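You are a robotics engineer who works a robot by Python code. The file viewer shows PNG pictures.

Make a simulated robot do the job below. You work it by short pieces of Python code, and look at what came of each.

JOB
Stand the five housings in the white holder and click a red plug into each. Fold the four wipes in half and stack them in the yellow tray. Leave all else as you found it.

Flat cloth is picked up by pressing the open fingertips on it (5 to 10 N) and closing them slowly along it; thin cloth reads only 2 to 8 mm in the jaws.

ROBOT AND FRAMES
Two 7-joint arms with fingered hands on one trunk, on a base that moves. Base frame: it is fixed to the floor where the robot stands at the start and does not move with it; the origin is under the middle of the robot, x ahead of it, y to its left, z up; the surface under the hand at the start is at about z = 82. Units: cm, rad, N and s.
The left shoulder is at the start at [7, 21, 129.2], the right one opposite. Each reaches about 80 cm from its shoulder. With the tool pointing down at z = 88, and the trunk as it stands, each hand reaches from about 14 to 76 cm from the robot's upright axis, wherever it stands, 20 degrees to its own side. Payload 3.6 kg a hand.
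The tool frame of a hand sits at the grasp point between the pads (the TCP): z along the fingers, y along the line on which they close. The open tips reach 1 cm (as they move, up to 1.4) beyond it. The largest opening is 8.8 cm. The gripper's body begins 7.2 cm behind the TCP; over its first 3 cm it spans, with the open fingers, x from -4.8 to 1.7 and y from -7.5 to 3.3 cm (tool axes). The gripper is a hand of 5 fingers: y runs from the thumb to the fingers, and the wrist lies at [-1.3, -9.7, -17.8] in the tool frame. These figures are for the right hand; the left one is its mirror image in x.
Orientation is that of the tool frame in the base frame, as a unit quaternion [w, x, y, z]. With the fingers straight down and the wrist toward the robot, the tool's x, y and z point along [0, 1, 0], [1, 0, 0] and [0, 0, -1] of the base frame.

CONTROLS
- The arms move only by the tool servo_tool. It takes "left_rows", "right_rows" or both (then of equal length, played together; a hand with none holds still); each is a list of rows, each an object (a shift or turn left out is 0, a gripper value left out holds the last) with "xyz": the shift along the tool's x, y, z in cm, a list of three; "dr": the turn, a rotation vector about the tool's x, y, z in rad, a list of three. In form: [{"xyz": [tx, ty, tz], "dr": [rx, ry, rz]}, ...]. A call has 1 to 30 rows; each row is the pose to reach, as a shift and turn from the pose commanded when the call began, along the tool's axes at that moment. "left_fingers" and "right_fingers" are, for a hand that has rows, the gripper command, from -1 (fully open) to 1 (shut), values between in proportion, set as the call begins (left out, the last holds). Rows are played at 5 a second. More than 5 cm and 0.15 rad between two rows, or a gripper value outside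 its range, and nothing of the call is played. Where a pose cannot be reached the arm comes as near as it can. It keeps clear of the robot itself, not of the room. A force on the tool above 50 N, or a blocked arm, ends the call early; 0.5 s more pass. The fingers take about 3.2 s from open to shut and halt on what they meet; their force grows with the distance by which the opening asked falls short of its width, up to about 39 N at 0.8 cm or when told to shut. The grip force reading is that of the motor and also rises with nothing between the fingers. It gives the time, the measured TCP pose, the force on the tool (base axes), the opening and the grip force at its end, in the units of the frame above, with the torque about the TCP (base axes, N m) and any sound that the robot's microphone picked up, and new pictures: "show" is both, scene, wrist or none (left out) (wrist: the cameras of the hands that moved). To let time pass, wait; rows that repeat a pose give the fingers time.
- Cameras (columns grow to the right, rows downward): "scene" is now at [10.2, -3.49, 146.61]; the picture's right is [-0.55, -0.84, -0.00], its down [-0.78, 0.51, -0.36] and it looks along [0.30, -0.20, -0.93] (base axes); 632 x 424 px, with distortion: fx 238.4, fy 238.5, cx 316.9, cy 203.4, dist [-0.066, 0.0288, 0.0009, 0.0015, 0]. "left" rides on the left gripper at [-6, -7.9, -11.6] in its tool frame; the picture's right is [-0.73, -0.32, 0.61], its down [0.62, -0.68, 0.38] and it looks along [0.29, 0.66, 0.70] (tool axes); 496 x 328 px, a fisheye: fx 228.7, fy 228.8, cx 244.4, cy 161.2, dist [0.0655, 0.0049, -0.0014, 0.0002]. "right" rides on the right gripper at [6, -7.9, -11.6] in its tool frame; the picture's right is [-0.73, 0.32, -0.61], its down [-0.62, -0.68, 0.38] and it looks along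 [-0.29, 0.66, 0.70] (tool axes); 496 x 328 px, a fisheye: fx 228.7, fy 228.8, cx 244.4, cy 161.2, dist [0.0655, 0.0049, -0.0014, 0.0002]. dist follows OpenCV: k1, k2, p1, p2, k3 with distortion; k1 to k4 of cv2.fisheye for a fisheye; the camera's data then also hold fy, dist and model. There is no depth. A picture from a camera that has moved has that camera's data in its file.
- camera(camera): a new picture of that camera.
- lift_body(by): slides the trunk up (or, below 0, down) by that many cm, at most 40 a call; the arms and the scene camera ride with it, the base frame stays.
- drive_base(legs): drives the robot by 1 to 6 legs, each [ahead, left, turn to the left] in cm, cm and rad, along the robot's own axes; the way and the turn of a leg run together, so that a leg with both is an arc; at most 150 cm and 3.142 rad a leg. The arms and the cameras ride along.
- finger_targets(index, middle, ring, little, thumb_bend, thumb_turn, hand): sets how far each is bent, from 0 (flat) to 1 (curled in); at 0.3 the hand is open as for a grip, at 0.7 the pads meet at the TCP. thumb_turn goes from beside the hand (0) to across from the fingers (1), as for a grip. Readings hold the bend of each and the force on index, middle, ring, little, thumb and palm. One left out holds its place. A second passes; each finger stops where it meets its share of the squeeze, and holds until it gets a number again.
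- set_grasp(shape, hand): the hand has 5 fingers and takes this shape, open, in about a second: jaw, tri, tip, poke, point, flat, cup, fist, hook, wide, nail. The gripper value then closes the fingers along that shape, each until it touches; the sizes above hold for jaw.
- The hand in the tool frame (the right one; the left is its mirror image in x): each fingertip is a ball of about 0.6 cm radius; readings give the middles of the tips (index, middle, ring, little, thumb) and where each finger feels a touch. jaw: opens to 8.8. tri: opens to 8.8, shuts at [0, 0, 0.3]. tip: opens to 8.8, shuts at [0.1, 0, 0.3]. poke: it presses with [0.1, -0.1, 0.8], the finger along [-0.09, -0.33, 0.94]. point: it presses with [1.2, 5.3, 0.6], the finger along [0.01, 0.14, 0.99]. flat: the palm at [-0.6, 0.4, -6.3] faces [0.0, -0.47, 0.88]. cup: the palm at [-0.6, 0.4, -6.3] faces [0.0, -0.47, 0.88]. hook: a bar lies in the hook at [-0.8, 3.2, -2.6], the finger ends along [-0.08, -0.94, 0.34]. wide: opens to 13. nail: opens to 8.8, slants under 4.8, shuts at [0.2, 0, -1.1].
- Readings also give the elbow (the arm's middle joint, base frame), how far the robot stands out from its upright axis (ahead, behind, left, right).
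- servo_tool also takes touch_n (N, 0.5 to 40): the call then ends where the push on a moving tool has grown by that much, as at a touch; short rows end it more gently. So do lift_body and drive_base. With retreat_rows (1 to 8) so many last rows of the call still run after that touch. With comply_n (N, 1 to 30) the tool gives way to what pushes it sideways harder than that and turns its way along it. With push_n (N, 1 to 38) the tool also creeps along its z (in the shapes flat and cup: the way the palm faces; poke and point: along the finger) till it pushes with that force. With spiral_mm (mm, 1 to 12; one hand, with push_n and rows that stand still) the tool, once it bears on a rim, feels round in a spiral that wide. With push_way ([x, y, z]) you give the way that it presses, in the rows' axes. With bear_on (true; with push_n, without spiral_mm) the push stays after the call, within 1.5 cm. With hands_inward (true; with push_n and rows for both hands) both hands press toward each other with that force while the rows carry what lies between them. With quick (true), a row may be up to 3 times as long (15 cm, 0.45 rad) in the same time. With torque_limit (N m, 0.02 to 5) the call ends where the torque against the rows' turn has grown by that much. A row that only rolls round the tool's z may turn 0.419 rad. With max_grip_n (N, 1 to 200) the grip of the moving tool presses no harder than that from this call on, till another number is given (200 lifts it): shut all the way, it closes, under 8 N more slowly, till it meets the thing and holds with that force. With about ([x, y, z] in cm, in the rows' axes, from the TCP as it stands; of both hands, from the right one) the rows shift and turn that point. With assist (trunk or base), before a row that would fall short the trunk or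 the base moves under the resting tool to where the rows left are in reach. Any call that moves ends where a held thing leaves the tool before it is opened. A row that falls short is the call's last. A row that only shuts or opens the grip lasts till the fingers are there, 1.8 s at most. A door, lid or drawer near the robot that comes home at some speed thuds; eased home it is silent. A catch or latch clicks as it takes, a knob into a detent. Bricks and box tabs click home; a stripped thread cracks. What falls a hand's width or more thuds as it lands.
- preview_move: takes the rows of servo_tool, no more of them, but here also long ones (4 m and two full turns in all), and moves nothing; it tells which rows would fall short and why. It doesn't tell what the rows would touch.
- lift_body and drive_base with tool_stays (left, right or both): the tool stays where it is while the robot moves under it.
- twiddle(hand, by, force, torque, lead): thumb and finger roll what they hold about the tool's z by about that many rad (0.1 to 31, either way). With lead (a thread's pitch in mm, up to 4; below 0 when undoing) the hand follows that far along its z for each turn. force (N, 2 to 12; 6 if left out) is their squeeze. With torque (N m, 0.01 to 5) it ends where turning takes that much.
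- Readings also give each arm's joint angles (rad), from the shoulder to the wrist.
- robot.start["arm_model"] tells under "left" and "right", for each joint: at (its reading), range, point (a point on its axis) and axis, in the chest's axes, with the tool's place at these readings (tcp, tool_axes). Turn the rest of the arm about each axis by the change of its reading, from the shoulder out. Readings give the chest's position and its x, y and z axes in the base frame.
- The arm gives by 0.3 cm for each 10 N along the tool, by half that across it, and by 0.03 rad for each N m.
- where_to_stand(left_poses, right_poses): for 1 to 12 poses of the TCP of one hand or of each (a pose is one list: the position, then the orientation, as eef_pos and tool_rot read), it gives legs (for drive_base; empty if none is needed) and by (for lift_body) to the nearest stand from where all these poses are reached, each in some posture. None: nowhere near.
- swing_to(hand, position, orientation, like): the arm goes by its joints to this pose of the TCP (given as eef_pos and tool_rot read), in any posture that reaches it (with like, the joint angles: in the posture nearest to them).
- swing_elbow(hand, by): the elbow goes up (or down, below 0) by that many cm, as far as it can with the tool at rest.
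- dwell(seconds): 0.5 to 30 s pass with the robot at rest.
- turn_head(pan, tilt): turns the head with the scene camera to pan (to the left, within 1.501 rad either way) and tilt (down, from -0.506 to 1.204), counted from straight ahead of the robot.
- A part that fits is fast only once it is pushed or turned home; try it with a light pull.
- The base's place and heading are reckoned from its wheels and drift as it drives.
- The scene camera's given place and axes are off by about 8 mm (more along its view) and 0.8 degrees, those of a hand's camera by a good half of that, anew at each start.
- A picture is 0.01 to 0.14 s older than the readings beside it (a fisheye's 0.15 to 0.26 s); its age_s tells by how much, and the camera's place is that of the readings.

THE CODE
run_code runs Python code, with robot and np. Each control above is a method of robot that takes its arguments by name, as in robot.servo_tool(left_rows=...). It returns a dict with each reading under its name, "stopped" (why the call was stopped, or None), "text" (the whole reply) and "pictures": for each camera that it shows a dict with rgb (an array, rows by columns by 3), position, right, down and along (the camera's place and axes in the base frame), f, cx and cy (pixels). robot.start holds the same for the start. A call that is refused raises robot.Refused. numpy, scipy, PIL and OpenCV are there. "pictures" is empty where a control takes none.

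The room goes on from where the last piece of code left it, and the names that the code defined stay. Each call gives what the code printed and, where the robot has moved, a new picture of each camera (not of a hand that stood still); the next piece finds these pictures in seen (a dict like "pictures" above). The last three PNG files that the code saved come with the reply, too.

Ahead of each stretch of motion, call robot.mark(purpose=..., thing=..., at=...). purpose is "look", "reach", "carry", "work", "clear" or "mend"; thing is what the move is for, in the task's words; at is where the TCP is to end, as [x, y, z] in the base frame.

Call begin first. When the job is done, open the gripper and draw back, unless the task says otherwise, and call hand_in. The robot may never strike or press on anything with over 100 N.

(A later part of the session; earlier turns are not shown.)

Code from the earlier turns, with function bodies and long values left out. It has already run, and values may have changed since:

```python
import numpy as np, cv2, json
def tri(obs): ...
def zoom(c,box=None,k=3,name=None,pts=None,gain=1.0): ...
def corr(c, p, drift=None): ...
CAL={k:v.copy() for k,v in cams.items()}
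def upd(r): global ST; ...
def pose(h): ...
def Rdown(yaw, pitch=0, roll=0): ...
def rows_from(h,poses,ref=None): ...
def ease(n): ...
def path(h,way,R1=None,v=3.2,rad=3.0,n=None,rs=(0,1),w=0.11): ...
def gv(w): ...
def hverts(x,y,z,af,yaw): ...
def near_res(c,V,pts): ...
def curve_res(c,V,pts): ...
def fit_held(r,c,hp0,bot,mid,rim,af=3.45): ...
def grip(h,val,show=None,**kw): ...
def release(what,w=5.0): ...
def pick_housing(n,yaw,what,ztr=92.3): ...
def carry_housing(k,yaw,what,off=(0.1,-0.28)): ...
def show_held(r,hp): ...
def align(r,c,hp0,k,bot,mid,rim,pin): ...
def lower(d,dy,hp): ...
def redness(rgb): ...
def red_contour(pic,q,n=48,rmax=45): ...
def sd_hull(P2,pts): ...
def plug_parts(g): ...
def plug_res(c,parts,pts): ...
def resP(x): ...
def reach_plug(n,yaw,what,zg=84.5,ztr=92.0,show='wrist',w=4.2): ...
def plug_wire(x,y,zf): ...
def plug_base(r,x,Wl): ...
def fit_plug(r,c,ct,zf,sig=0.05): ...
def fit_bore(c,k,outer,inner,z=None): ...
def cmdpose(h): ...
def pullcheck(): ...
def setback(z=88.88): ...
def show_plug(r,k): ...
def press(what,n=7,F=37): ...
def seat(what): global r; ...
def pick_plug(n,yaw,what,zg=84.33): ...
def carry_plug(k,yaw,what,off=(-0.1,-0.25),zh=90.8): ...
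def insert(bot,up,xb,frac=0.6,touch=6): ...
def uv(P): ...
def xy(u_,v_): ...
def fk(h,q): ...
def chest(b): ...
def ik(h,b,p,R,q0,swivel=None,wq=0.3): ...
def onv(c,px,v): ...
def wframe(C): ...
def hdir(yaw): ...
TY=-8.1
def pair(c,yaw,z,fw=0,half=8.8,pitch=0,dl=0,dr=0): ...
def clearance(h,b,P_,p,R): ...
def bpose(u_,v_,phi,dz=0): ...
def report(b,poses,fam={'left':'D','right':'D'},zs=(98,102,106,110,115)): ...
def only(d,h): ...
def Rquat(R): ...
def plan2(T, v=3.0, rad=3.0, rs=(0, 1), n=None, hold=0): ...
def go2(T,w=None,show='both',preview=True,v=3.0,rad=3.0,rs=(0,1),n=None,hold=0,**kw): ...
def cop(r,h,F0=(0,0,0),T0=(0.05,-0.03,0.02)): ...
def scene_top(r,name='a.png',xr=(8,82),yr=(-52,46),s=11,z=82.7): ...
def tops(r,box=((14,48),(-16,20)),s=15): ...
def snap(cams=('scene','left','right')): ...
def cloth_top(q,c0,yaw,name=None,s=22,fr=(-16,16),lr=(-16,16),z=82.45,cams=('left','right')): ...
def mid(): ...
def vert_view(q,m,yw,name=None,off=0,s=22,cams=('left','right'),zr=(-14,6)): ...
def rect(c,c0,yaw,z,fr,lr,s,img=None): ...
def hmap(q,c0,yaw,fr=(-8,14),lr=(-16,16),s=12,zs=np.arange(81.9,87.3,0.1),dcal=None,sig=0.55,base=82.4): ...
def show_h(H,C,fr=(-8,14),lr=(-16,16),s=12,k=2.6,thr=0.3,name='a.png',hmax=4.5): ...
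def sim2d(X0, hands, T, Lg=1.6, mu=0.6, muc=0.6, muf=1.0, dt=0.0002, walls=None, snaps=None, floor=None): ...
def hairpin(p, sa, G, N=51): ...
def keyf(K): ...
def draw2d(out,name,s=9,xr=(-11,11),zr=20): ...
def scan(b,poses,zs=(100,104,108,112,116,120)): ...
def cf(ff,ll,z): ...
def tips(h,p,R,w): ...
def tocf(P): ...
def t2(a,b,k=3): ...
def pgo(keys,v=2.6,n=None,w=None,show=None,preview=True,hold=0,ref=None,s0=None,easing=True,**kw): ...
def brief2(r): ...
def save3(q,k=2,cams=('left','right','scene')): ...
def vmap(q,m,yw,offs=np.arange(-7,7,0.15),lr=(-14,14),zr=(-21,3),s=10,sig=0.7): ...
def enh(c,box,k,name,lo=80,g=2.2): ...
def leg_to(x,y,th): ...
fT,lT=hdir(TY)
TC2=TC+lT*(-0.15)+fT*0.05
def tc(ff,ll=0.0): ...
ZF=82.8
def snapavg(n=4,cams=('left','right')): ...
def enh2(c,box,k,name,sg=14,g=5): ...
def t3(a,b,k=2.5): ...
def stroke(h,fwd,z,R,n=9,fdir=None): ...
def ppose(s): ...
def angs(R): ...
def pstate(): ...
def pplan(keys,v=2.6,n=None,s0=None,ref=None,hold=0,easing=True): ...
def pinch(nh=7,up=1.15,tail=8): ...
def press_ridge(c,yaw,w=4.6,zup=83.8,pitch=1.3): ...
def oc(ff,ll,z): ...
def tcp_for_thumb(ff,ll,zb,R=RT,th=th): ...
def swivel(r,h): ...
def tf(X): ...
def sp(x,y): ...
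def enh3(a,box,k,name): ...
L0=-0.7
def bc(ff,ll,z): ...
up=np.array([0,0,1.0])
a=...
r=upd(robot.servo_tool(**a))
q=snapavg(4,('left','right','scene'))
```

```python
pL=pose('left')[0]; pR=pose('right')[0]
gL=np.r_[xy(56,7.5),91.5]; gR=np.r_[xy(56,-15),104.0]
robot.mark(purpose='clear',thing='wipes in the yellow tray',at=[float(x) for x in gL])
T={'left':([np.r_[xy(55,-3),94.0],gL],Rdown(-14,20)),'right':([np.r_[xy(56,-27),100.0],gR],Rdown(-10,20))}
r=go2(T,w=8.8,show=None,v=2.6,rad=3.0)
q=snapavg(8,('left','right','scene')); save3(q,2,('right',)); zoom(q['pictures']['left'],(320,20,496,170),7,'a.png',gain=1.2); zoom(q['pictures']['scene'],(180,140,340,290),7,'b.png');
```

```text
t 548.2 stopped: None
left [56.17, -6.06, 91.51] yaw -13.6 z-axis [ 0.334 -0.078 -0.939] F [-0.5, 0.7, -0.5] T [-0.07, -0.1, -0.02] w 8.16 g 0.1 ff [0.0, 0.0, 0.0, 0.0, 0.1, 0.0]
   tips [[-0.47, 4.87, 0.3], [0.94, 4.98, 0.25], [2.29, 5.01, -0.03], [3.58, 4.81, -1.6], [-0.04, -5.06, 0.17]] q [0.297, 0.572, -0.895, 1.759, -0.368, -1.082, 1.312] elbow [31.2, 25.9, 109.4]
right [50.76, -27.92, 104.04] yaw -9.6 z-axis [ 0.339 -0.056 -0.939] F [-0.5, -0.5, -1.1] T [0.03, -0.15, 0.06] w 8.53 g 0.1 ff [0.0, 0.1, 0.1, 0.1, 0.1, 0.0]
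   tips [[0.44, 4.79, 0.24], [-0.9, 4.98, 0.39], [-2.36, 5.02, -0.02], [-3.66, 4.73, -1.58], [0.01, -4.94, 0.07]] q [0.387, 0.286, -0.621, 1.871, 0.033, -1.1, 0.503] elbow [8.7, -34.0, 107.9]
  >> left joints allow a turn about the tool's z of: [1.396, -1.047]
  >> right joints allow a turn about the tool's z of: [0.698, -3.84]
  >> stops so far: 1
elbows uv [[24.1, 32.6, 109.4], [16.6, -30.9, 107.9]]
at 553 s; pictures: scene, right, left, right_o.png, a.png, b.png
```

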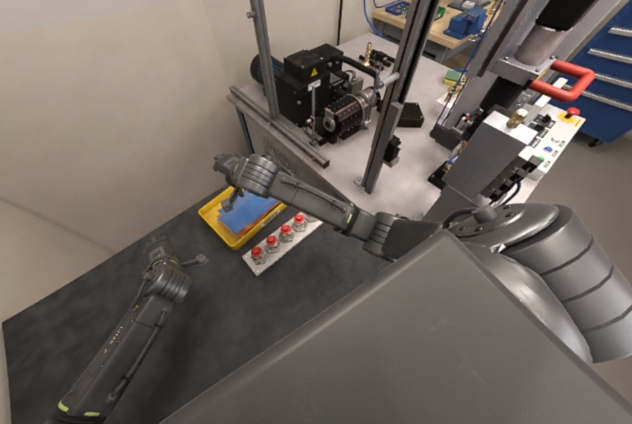

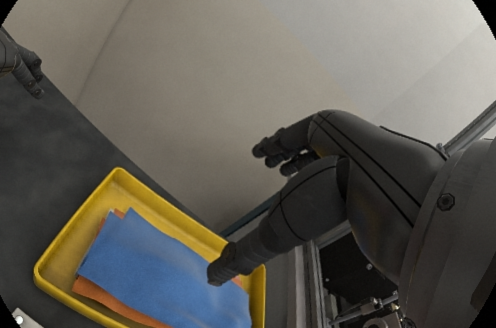

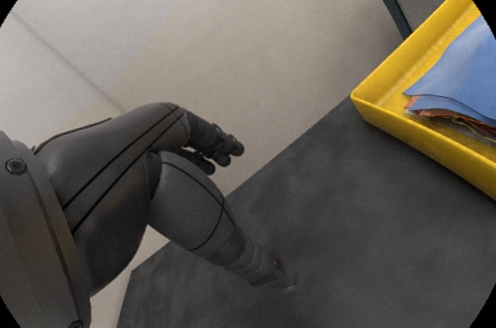

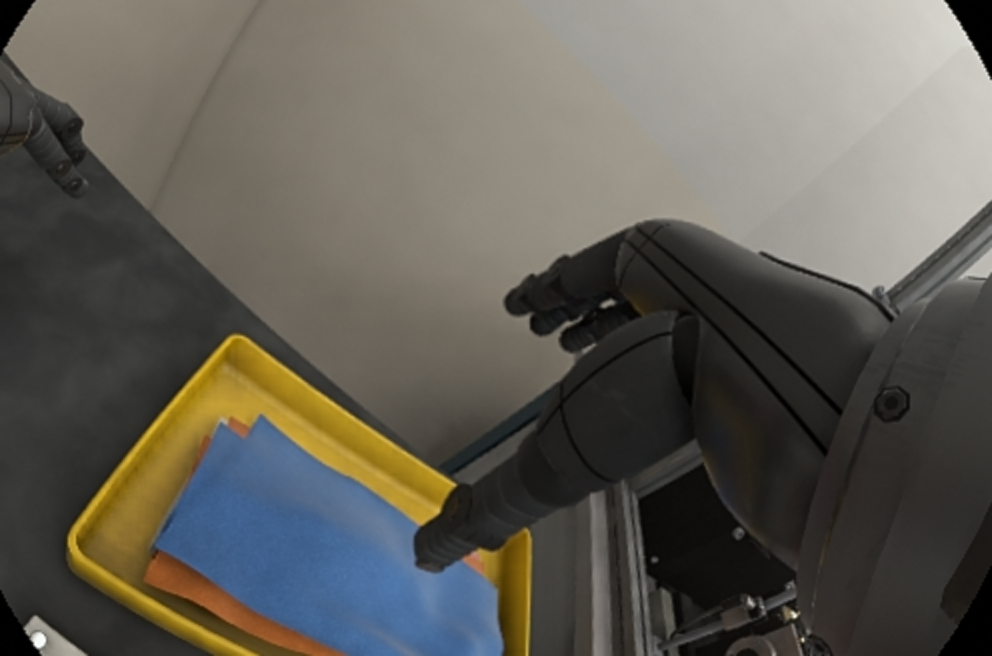

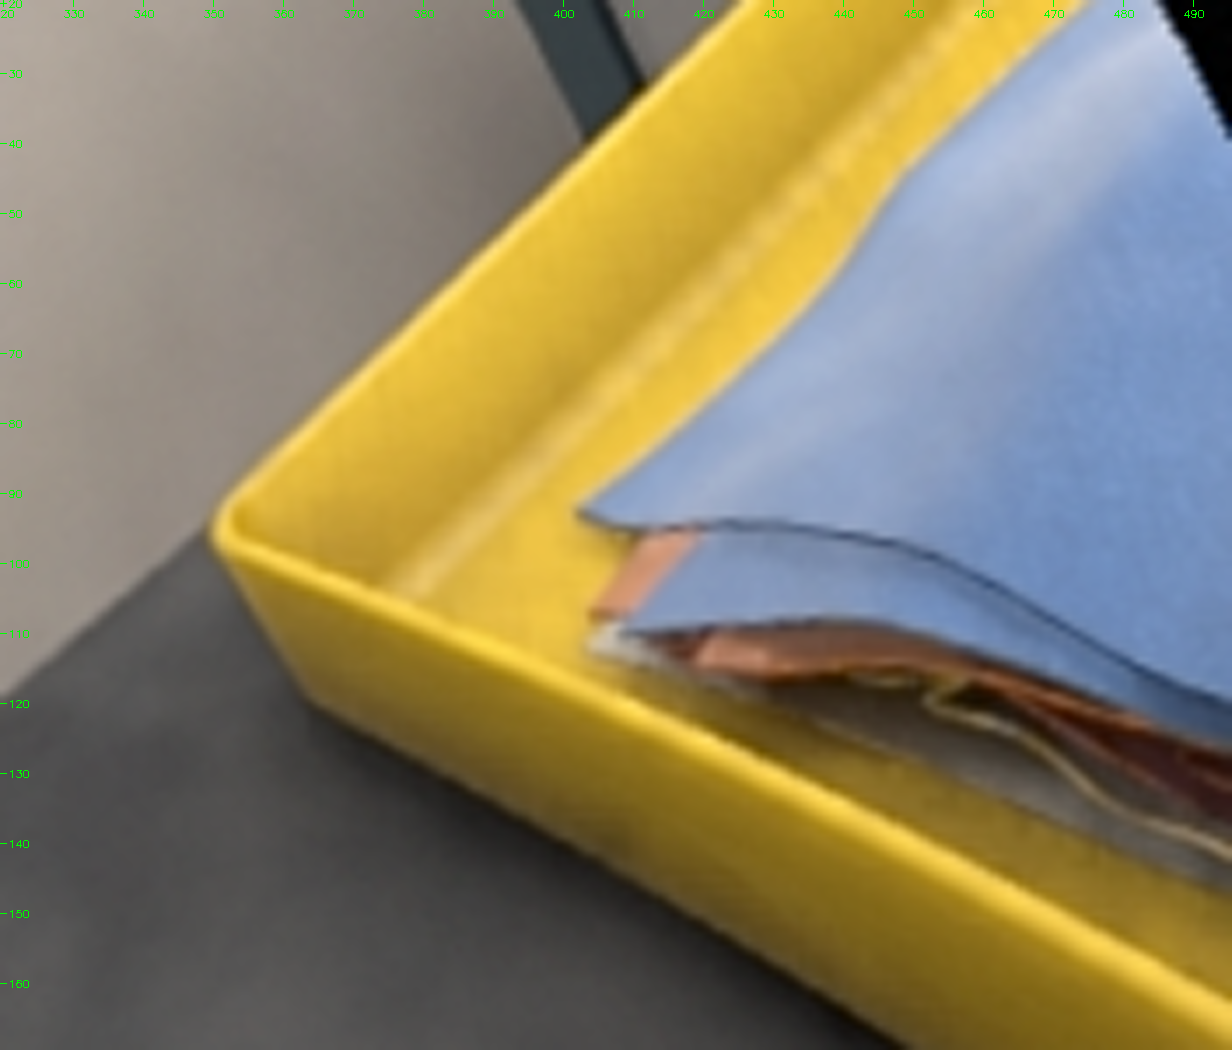

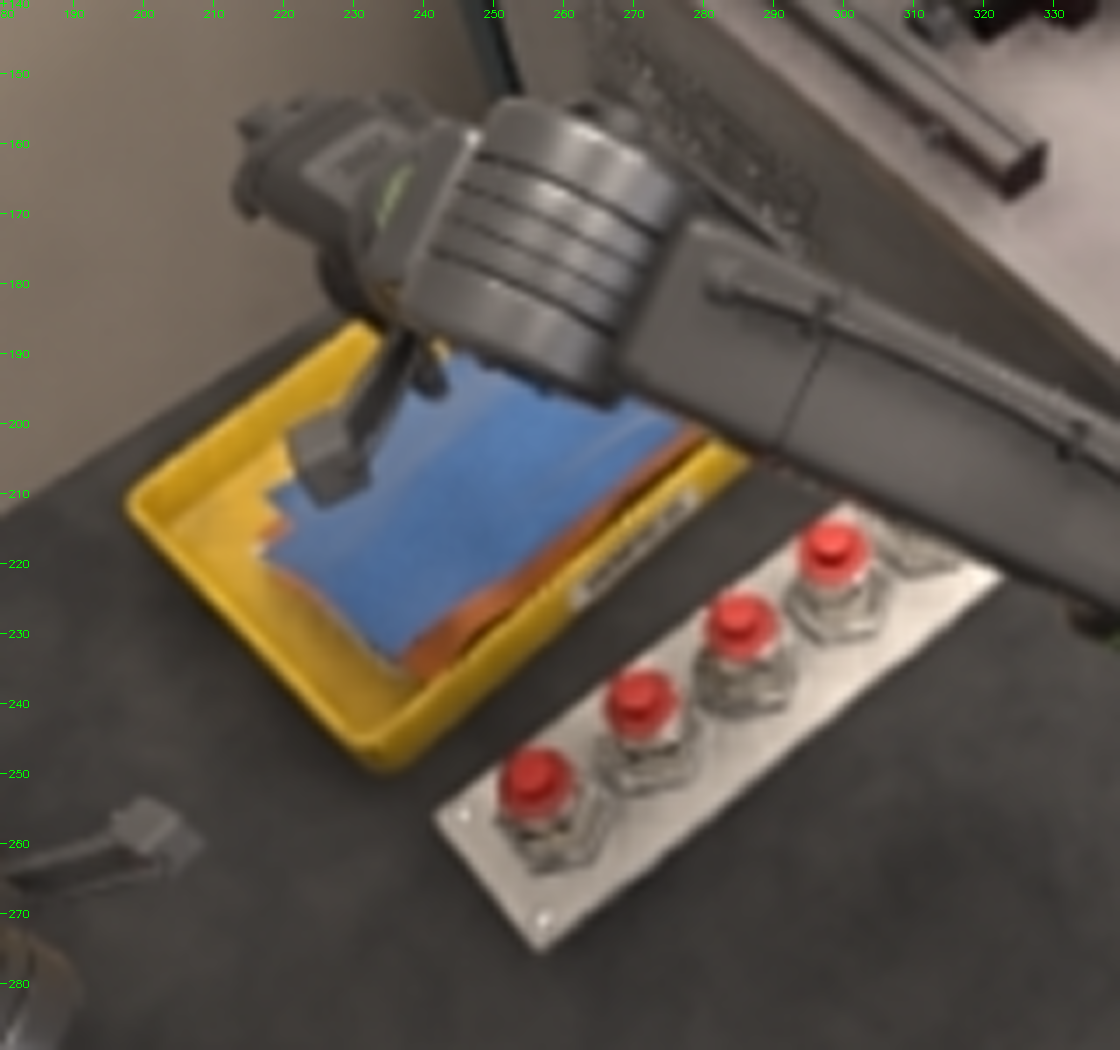

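```python
C={h:corr(q['pictures'][h],CAL[h]) for h in ('left','right','scene')}
Xa,e=tri([(C['left'],(401.8,92.7)),(C['right'],(130.3,206.8))]); print('top corner',tf(Xa),e)
Xb,e=tri([(C['left'],(407.5,109.6)),(C['right'],(111.2,211.5))]); print('bottom corner',tf(Xb),e)
print(np.linalg.norm(Xa-Xb))
cloth_top(q,TC2,TY,'a.png',z=85.0,fr=(-12,12),lr=(-17,17),s=30,cams=('right',));
zoom(q['pictures']['right'],(30,160,280,328),5,'b.png',gain=1.3);
```

```text
top corner [ 6.1 10.2 83.3] [array([-1. , -0.3]), array([-0.1,  0.8])]
bottom corner [ 3.4 12.2 83.4] [array([-0.8, -0.2]), array([-0.1,  0.6])]
3.2904837898389316
at 553 s; pictures: a.png, b.png
```

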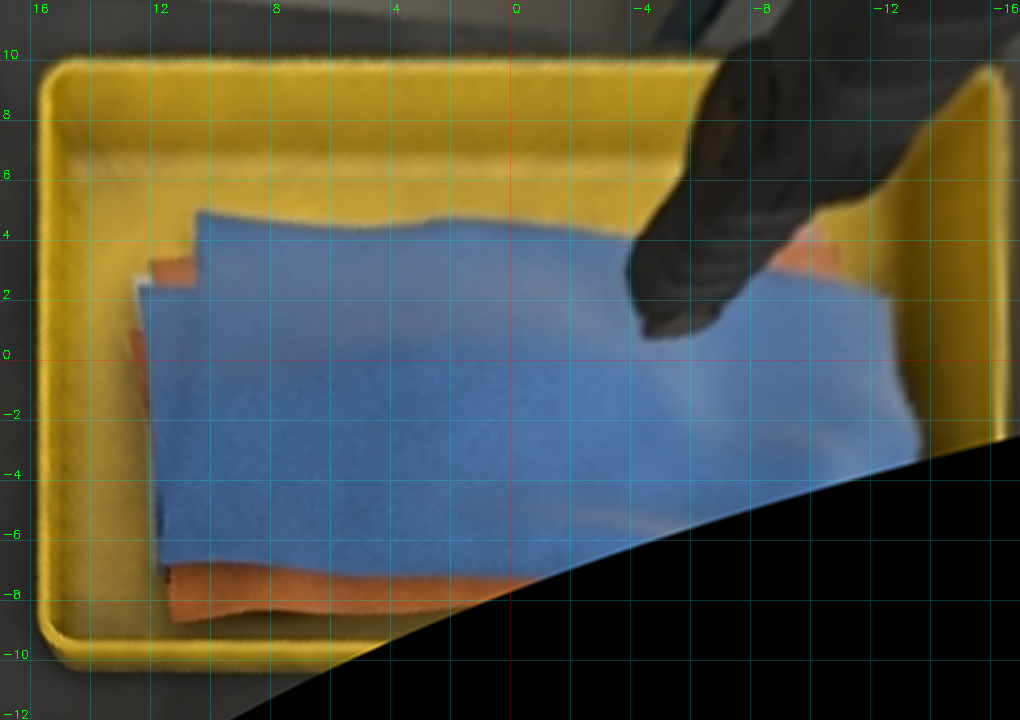

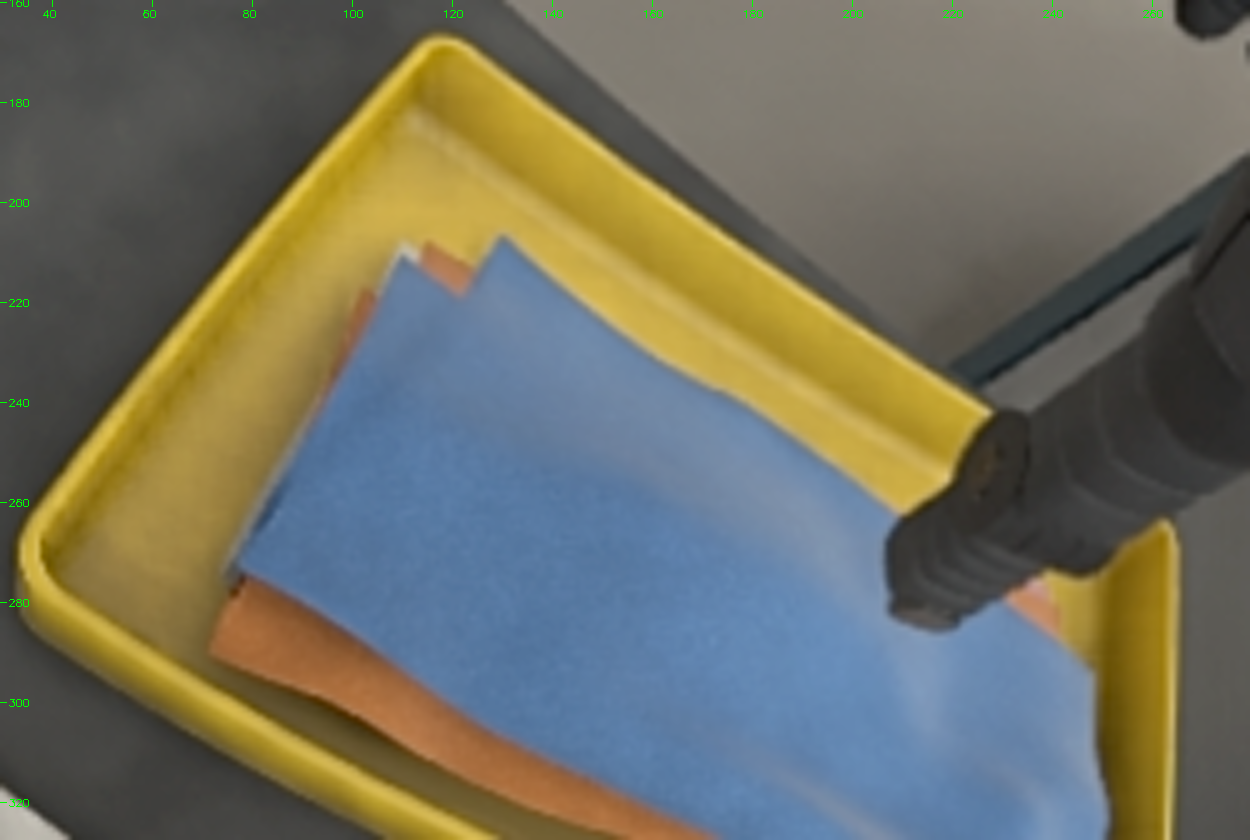

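```python
RN=Rdown(TY,14); thS=np.array([0,-0.7,0.3])
def tt(ff,ll,zb): return np.r_[tc(ff,ll),zb+0.6]-RN@thS
g=tt(5.0,9.3,ZF+2.6)
robot.mark(purpose='reach',thing='blue wipe',at=[float(x) for x in tt(5.0,9.3,ZF)])
ps=path('right',[tt(4.6,9.0,ZF+9),g],RN,n=16); print(robot.preview_move(right_rows=rows_from('right',ps))['text'][:200])
r=upd(robot.servo_tool(right_rows=rows_from('right',ps),right_fingers=gv(0.2))); brief2(r); print(r['right_fingertips'])
q=snapavg(4,('left','right')); save3(q,2,('right',)); zoom(q['pictures']['left'],(320,20,496,170),6,'b.png',gain=1.2); cloth_top(q,TC2,TY,'a.png',z=83.1,fr=(-3,11),lr=(1,17),s=45);
```

```text
every row is in reach
right fingertips at the last pose, as now bent (base frame): [[65.6, -25.8, 87.4], [65.7, -27.2, 87.3], [65.4, -28.6, 87.7], [64.6, -29.8, 89.2], [56.1, -24.9, 85.2]]
t 557.9 stopped: None | state [58.5, -15.8, 89.0, 13.6, 17.3, 10.1, 2.5, -27.3, -22.2, -0.2]
  left [56.17, -6.05, 91.52] F [-0.5, 0.3, -0.9] T [-0.06, -0.12, 0.01] w 8.16 g 0.0 j4 1.76 j6 -1.08 elbow uv [24.1, 32.6, 109.4]
  right [60.92, -25.64, 86.45] F [-0.7, -0.1, -0.4] T [0.01, -0.11, 0.01] w 1.39 g 0.0 j4 0.70 j6 -0.46 elbow uv [25.9, -22.0, 112.5]
  >> robot x, y, heading: [1.47, -0.12, -0.419]
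  >> chest position: [1.8, -0.01, 134.7]
[[0.49, 3.06, 0.35], [-0.98, 0.68, 0.31], [-2.22, 0.87, -0.02], [-3.6, 0.85, -0.93], [0.06, -0.76, 0.32]]
at 560 s; pictures: scene, right, right_o.png, b.png, a.png
```

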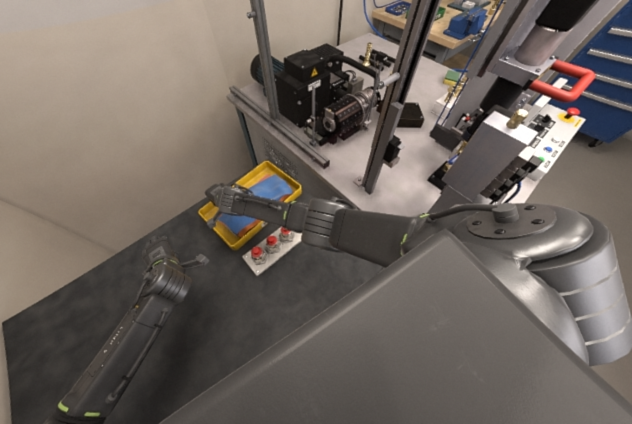

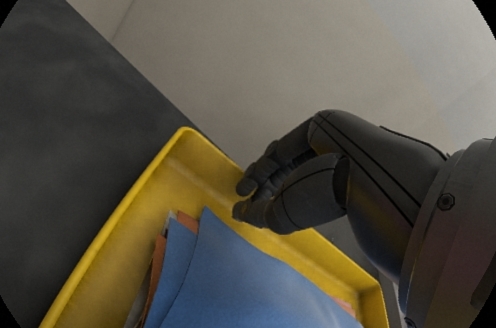

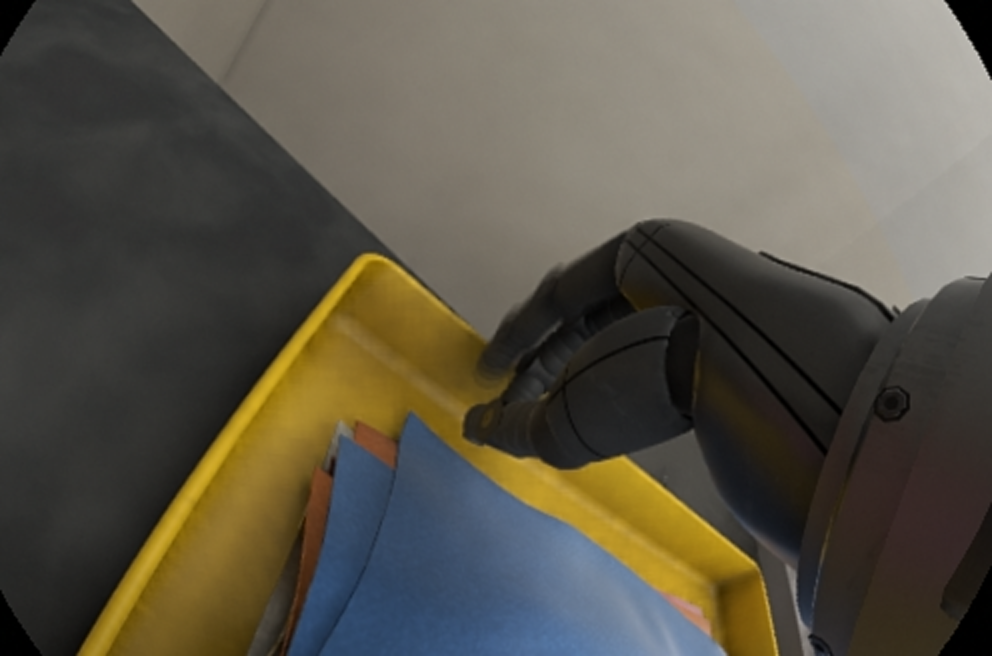

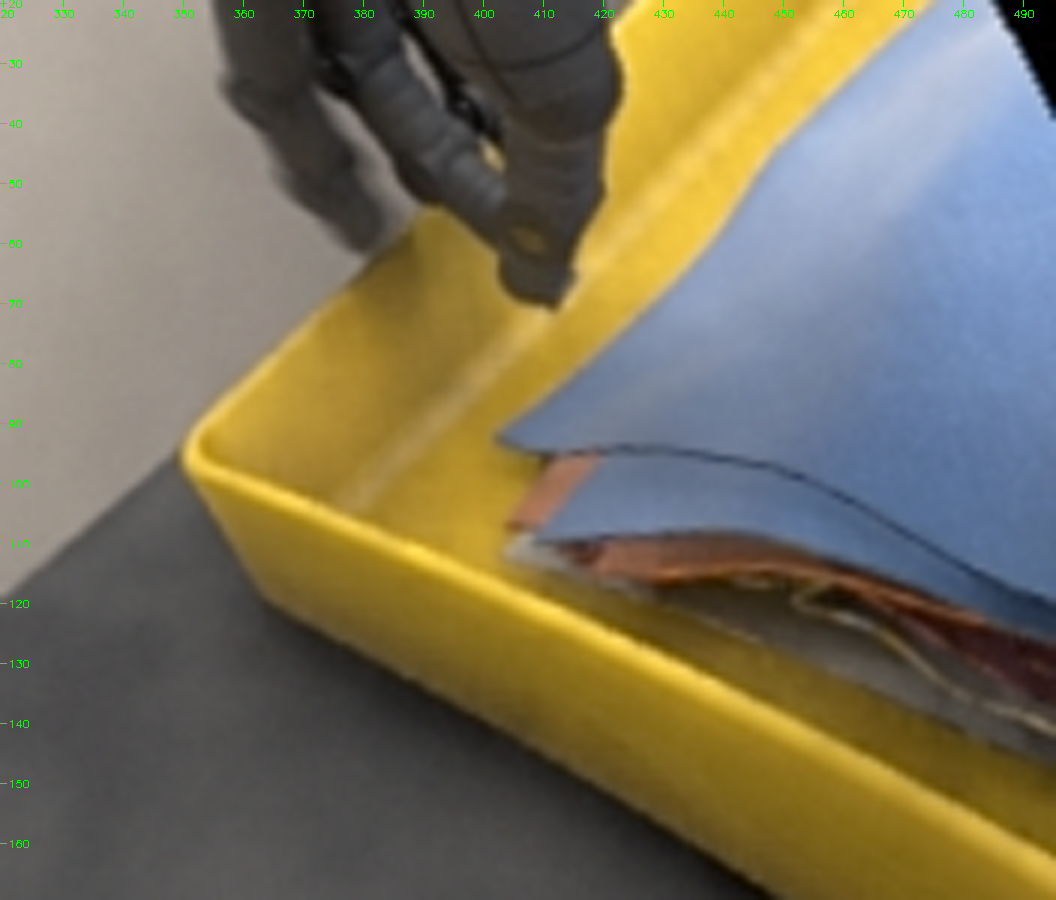

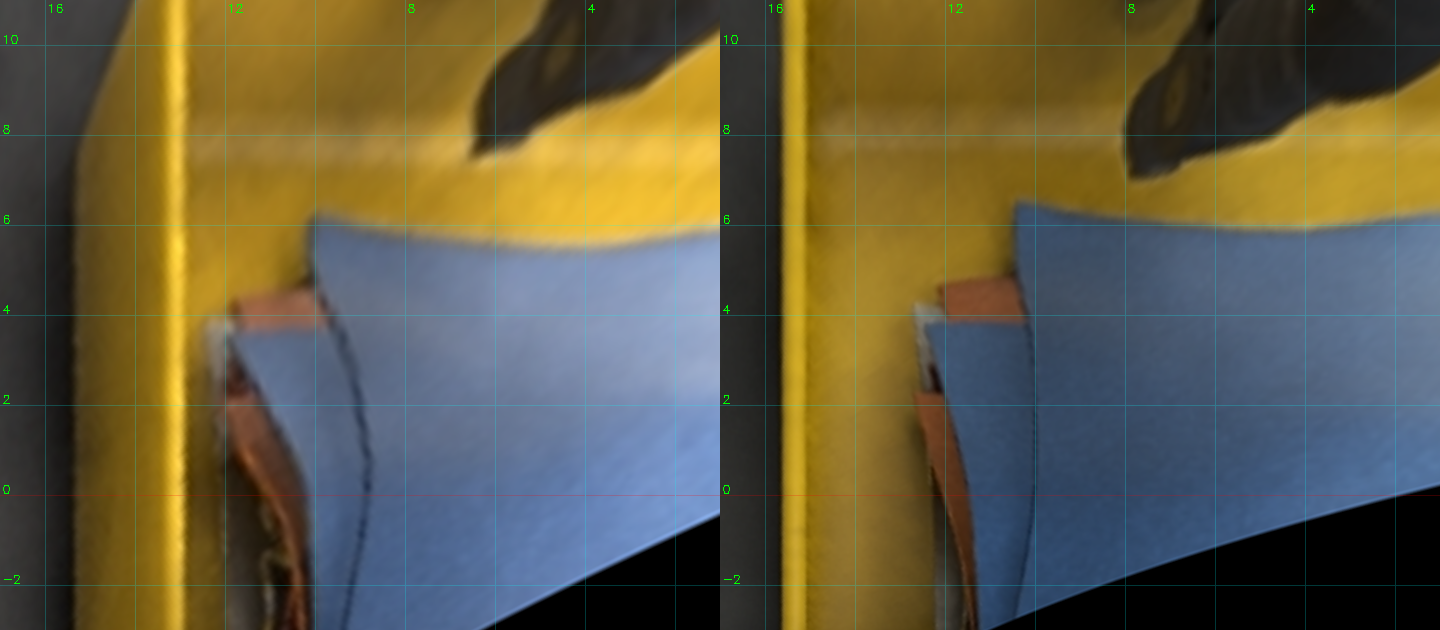

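```python
pR,RR=pose('right'); g=tt(5.3,9.4,ZF+3.7)
ps=path('right',[g],RN,n=3); ps+=[ps[-1]]*3
r=upd(robot.servo_tool(right_rows=rows_from('right',ps),right_fingers=1)); brief2(r); print(r['right_fingertips'])
```

```text
t 563.3 stopped: None | state [58.6, -15.7, 89.6, 14.2, 17.0, 10.0, 2.0, -27.8, -22.3, -0.0]
  left [56.16, -6.05, 91.52] F [-0.6, 0.2, -0.9] T [-0.05, -0.14, 0.03] w 8.16 g 0.1 j4 1.76 j6 -1.08 elbow uv [24.1, 32.6, 109.4]
  right [61.06, -25.42, 87.6] F [-0.5, -0.3, -1.5] T [0.03, -0.18, 0.03] w 0.0 g 2.4 j4 0.77 j6 -0.50 elbow uv [26.2, -23.1, 112.8]
  >> robot x, y, heading: [1.47, -0.12, -0.419]
  >> chest position: [1.8, -0.01, 134.71]
[[0.57, 0.42, 0.46], [-0.9, 0.27, 0.23], [-2.29, 0.29, -0.01], [-3.55, 0.4, -1.0], [-0.01, -0.41, 0.39]]
at 563 s; pictures: scene, right
```

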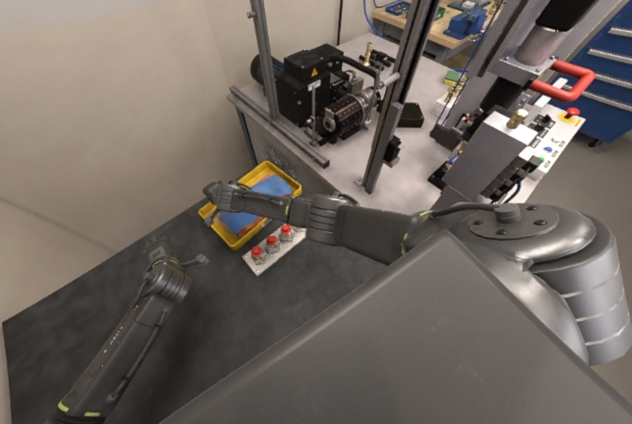

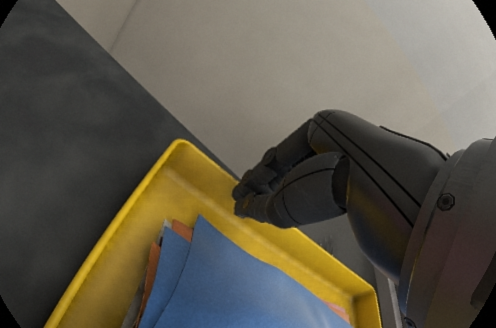

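```python
RN=Rdown(TY,19); thS=np.array([0,-0.41,0.39])
robot.mark(purpose='work',thing='blue wipe',at=[float(x) for x in tt(4.4,11.1,ZF)])
ps=path('right',[tt(5.2,9.35,ZF+0.35)],RN,n=5); t_=robot.preview_move(right_rows=rows_from('right',ps))['text']; print(t_[:250])
assert t_.startswith('every row')
r=upd(robot.servo_tool(right_rows=rows_from('right',ps),touch_n=5)); brief2(r)
dn=list(map(float,RN.T@np.array([0,0,-1.0])))
r=upd(robot.servo_tool(right_rows=[{}]*4,push_n=5,push_way=dn)); brief2(r)
p_,R_=pose('right'); print(tf(p_+R_@np.array(r['right_fingertips'][4])))
q=snapavg(3,('left','right')); save3(q,2,('right',)); cloth_top(q,TC2,TY,'a.png',z=83.1,fr=(-3,11),lr=(1,17),s=45);
```

```text
every row is in reach
right fingertips at the last pose, as now bent (base frame): [[61.2, -25.0, 84.0], [60.9, -26.4, 84.1], [60.6, -27.7, 84.4], [60.2, -29.0, 85.3], [60.3, -25.5, 83.9]]
t 565.7 stopped: None | state [58.4, -15.7, 87.8, 13.2, 19.5, 9.9, 3.7, -26.8, -21.1, -0.1]
  left [56.16, -6.04, 91.52] F [-0.7, 0.1, -0.7] T [-0.04, -0.12, 0.04] w 8.16 g 0.1 j4 1.76 j6 -1.08 elbow uv [24.1, 32.6, 109.4]
  right [60.69, -25.36, 84.18] F [-0.1, -0.7, -0.7] T [0.07, -0.09, 0.08] w 0.0 g 3.1 j4 0.56 j6 -0.28 elbow uv [25.7, -20.8, 112.4]
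  >> robot x, y, heading: [1.47, -0.12, -0.419]
  >> chest position: [1.79, 0.01, 134.68]
t 567.2 stopped: None | state [58.4, -15.7, 87.5, 13.3, 19.5, 10.0, 4.1, -26.9, -21.2, -0.1]
  left [56.12, -6.04, 91.53] F [-0.8, 0.3, -0.8] T [-0.05, -0.13, 0.03] w 8.16 g 0.0 j4 1.76 j6 -1.08 elbow uv [24.1, 32.6, 109.4]
  right [60.69, -25.42, 83.4] F [-0.5, -0.1, 1.9] T [0.02, -0.11, 0.08] w 0.0 g 20.1 j4 0.44 j6 -0.22 elbow uv [26.3, -19.4, 113.0]
  >> robot x, y, heading: [1.46, -0.12, -0.419]
  >> chest position: [1.72, 0.01, 134.68]
[ 5.7  9.1 83.4]
at 568 s; pictures: scene, right, right_o.png, a.png
```

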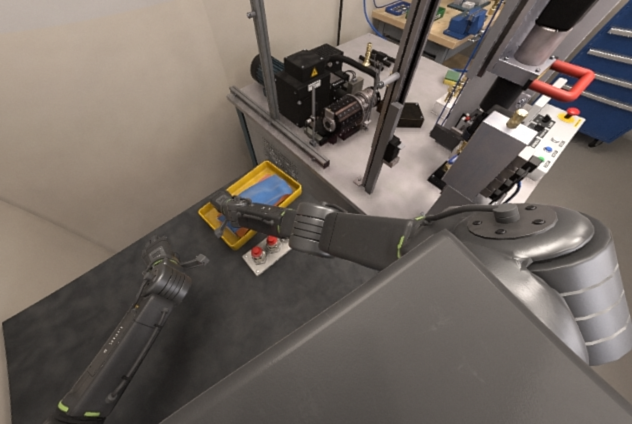

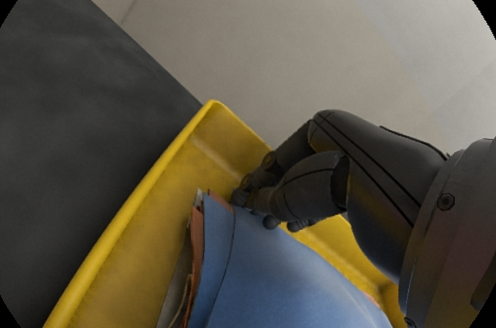

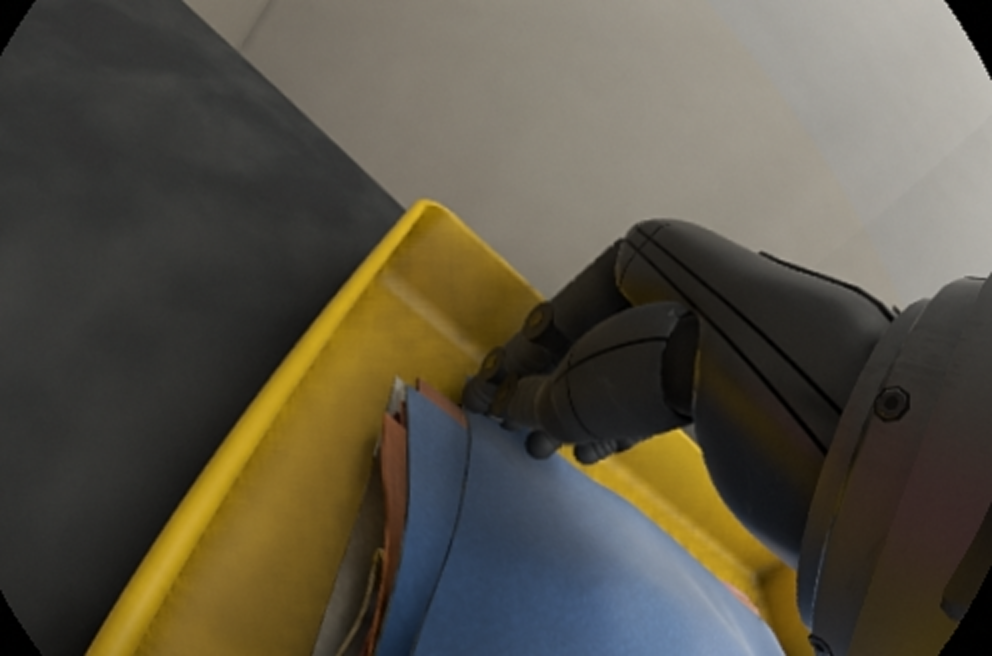

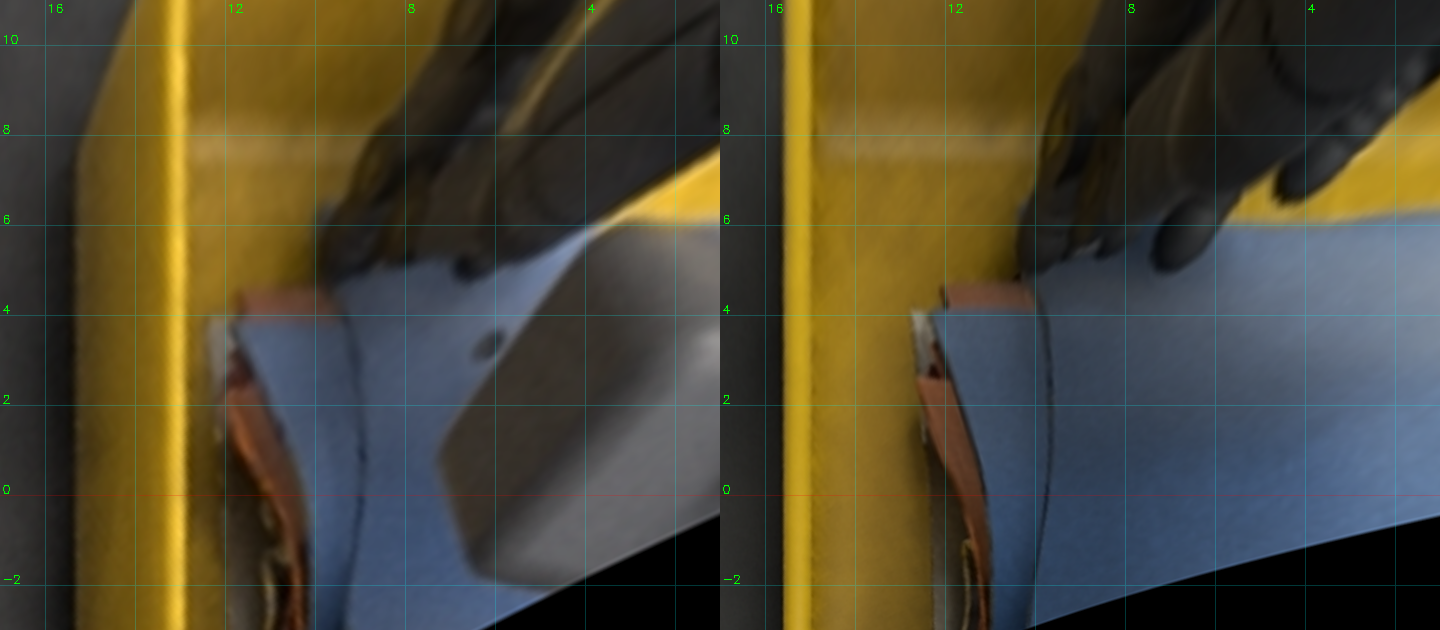

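```python
pc,Rc=cmdpose('right')
way=[(0,0),(0,0),(-0.05,0.3),(-0.2,0.8),(-0.45,1.3),(-0.8,1.7),(-1.1,1.9),(-1.2,1.95)]
ps=[(pc+np.r_[fT*a_+lT*b_,0],Rc) for a_,b_ in way]
r=upd(robot.servo_tool(right_rows=rows_from('right',ps,(pc,Rc)),push_n=5,push_way=dn)); brief2(r); print(r['right_fingertips'])
q=snapavg(3,('left','right')); save3(q,2,('right',)); cloth_top(q,TC2,TY,'a.png',z=83.1,fr=(-3,11),lr=(1,17),s=45);
```

```text
t 572.5 stopped: None | state [58.0, -14.7, 87.4, 12.1, 19.6, 8.8, 4.1, -25.8, -20.1, -0.2]
  left [56.14, -6.03, 91.53] F [-0.4, 0.2, -0.7] T [-0.05, -0.08, 0.01] w 8.16 g 0.1 j4 1.76 j6 -1.08 elbow uv [24.1, 32.5, 109.4]
  right [59.86, -23.31, 83.34] F [0.5, -1.3, 4.5] T [0.0, -0.19, 0.07] w 0.0 g 20.5 j4 0.58 j6 -0.30 elbow uv [24.8, -19.7, 111.6]
  >> robot x, y, heading: [1.47, -0.12, -0.419]
  >> chest position: [1.71, 0.03, 134.68]
[[0.64, 0.05, 0.31], [-1.03, 0.27, 0.24], [-2.34, -0.26, -0.07], [-3.62, 0.04, -1.0], [-0.18, 0.42, 0.09]]
at 574 s; pictures: scene, right, right_o.png, a.png
```

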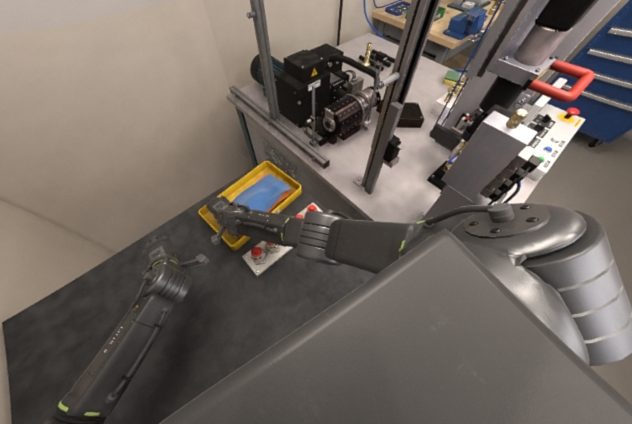

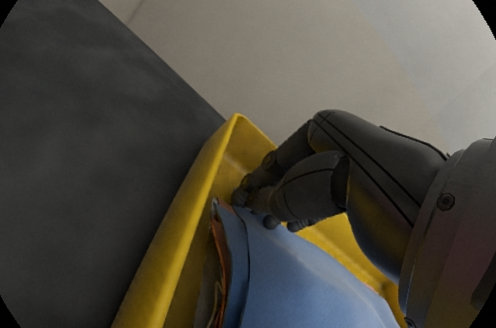

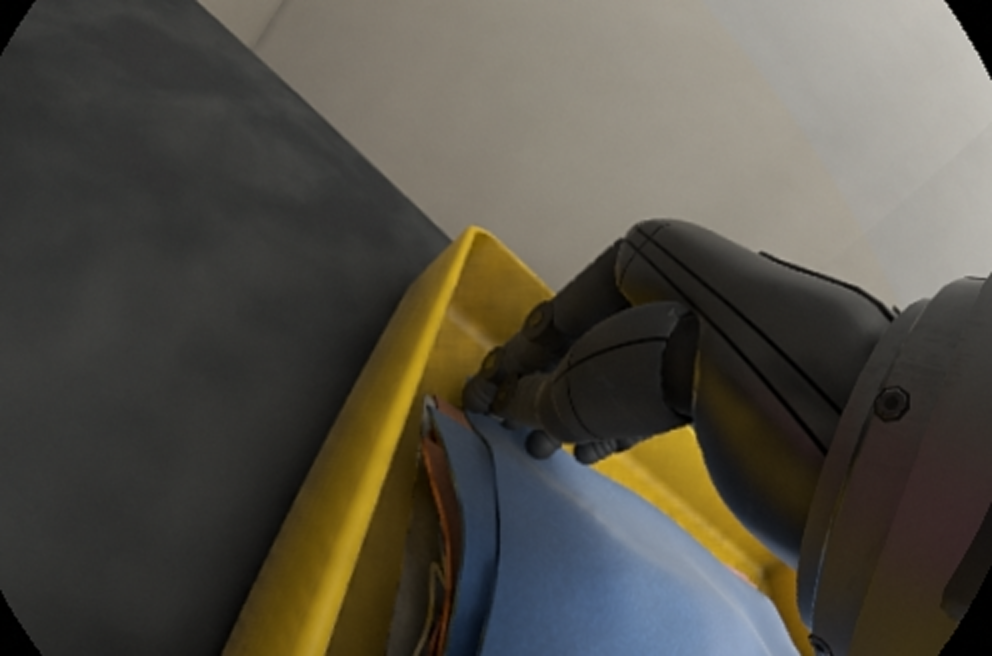

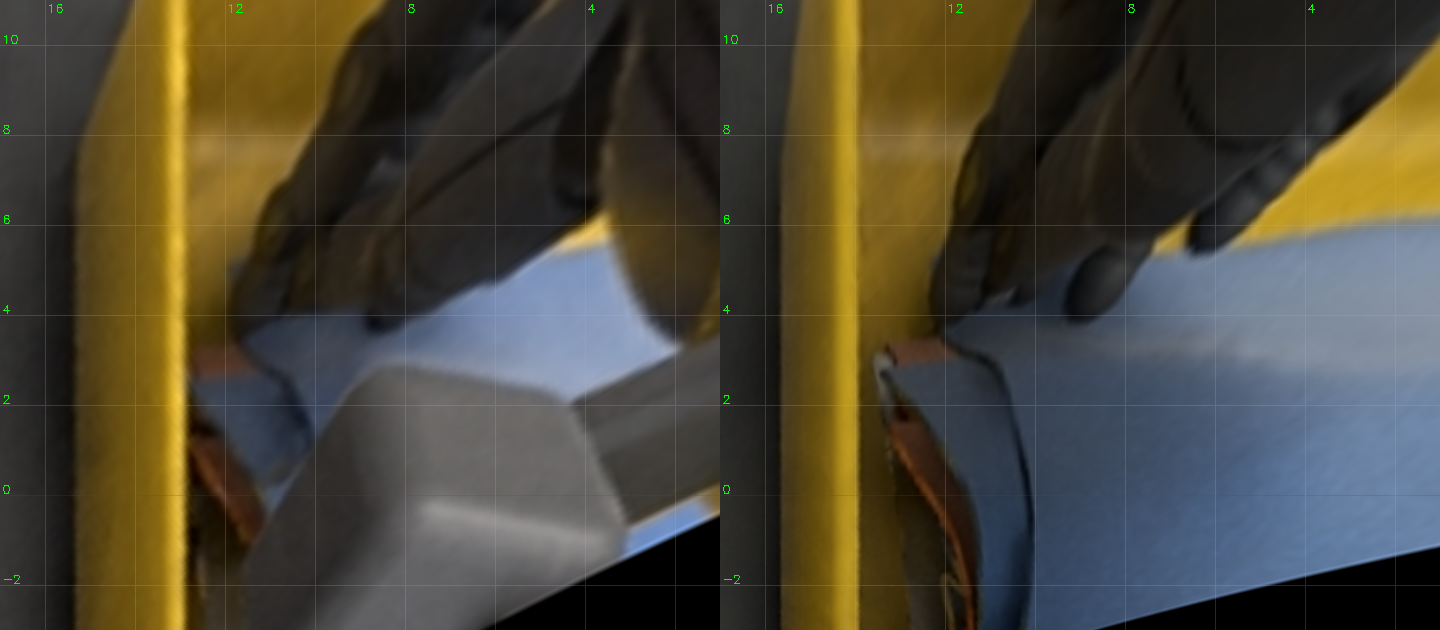

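```python
pc,Rc=cmdpose('right')
robot.mark(purpose='clear',thing='blue wipe',at=[float(x) for x in pc+up*6])
ps=[(pc+up*z_,Rc) for z_ in (0.4,0.9,1.3,1.7,2.3,3.2,4.3,5.3,5.9,6.0)]
r=upd(robot.servo_tool(right_rows=rows_from('right',ps,(pc,Rc)),right_fingers=gv(1.4))); brief2(r); print(r['right_fingertips'])
q=snapavg(4,('left','right')); save3(q,2,('right',)); zoom(q['pictures']['left'],(320,20,496,170),6,'b.png',gain=1.2); cloth_top(q,TC2,TY,'a.png',z=83.1,fr=(-3,11),lr=(1,17),s=45);
```

```text
t 578.2 stopped: None | state [57.9, -14.7, 90.3, 11.6, 19.5, 8.8, 1.2, -25.3, -19.7, -0.1]
  left [56.16, -6.06, 91.52] F [-0.8, 0.5, -0.9] T [-0.06, -0.15, 0.0] w 8.16 g 0.1 j4 1.76 j6 -1.08 elbow uv [24.1, 32.6, 109.4]
  right [59.72, -23.38, 89.16] F [-0.3, -0.1, -1.7] T [-0.01, -0.19, -0.02] w 1.2 g 0.1 j4 1.00 j6 -0.58 elbow uv [24.3, -25.3, 111.4]
  >> robot x, y, heading: [1.47, -0.12, -0.419]
  >> chest position: [1.79, -0.02, 134.67]
[[0.7, 1.31, 0.42], [-0.88, 1.33, 0.41], [-2.27, 1.36, -0.01], [-3.5, 1.53, -1.04], [0.03, -1.29, 0.24]]
at 580 s; pictures: scene, right, right_o.png, b.png, a.png
```

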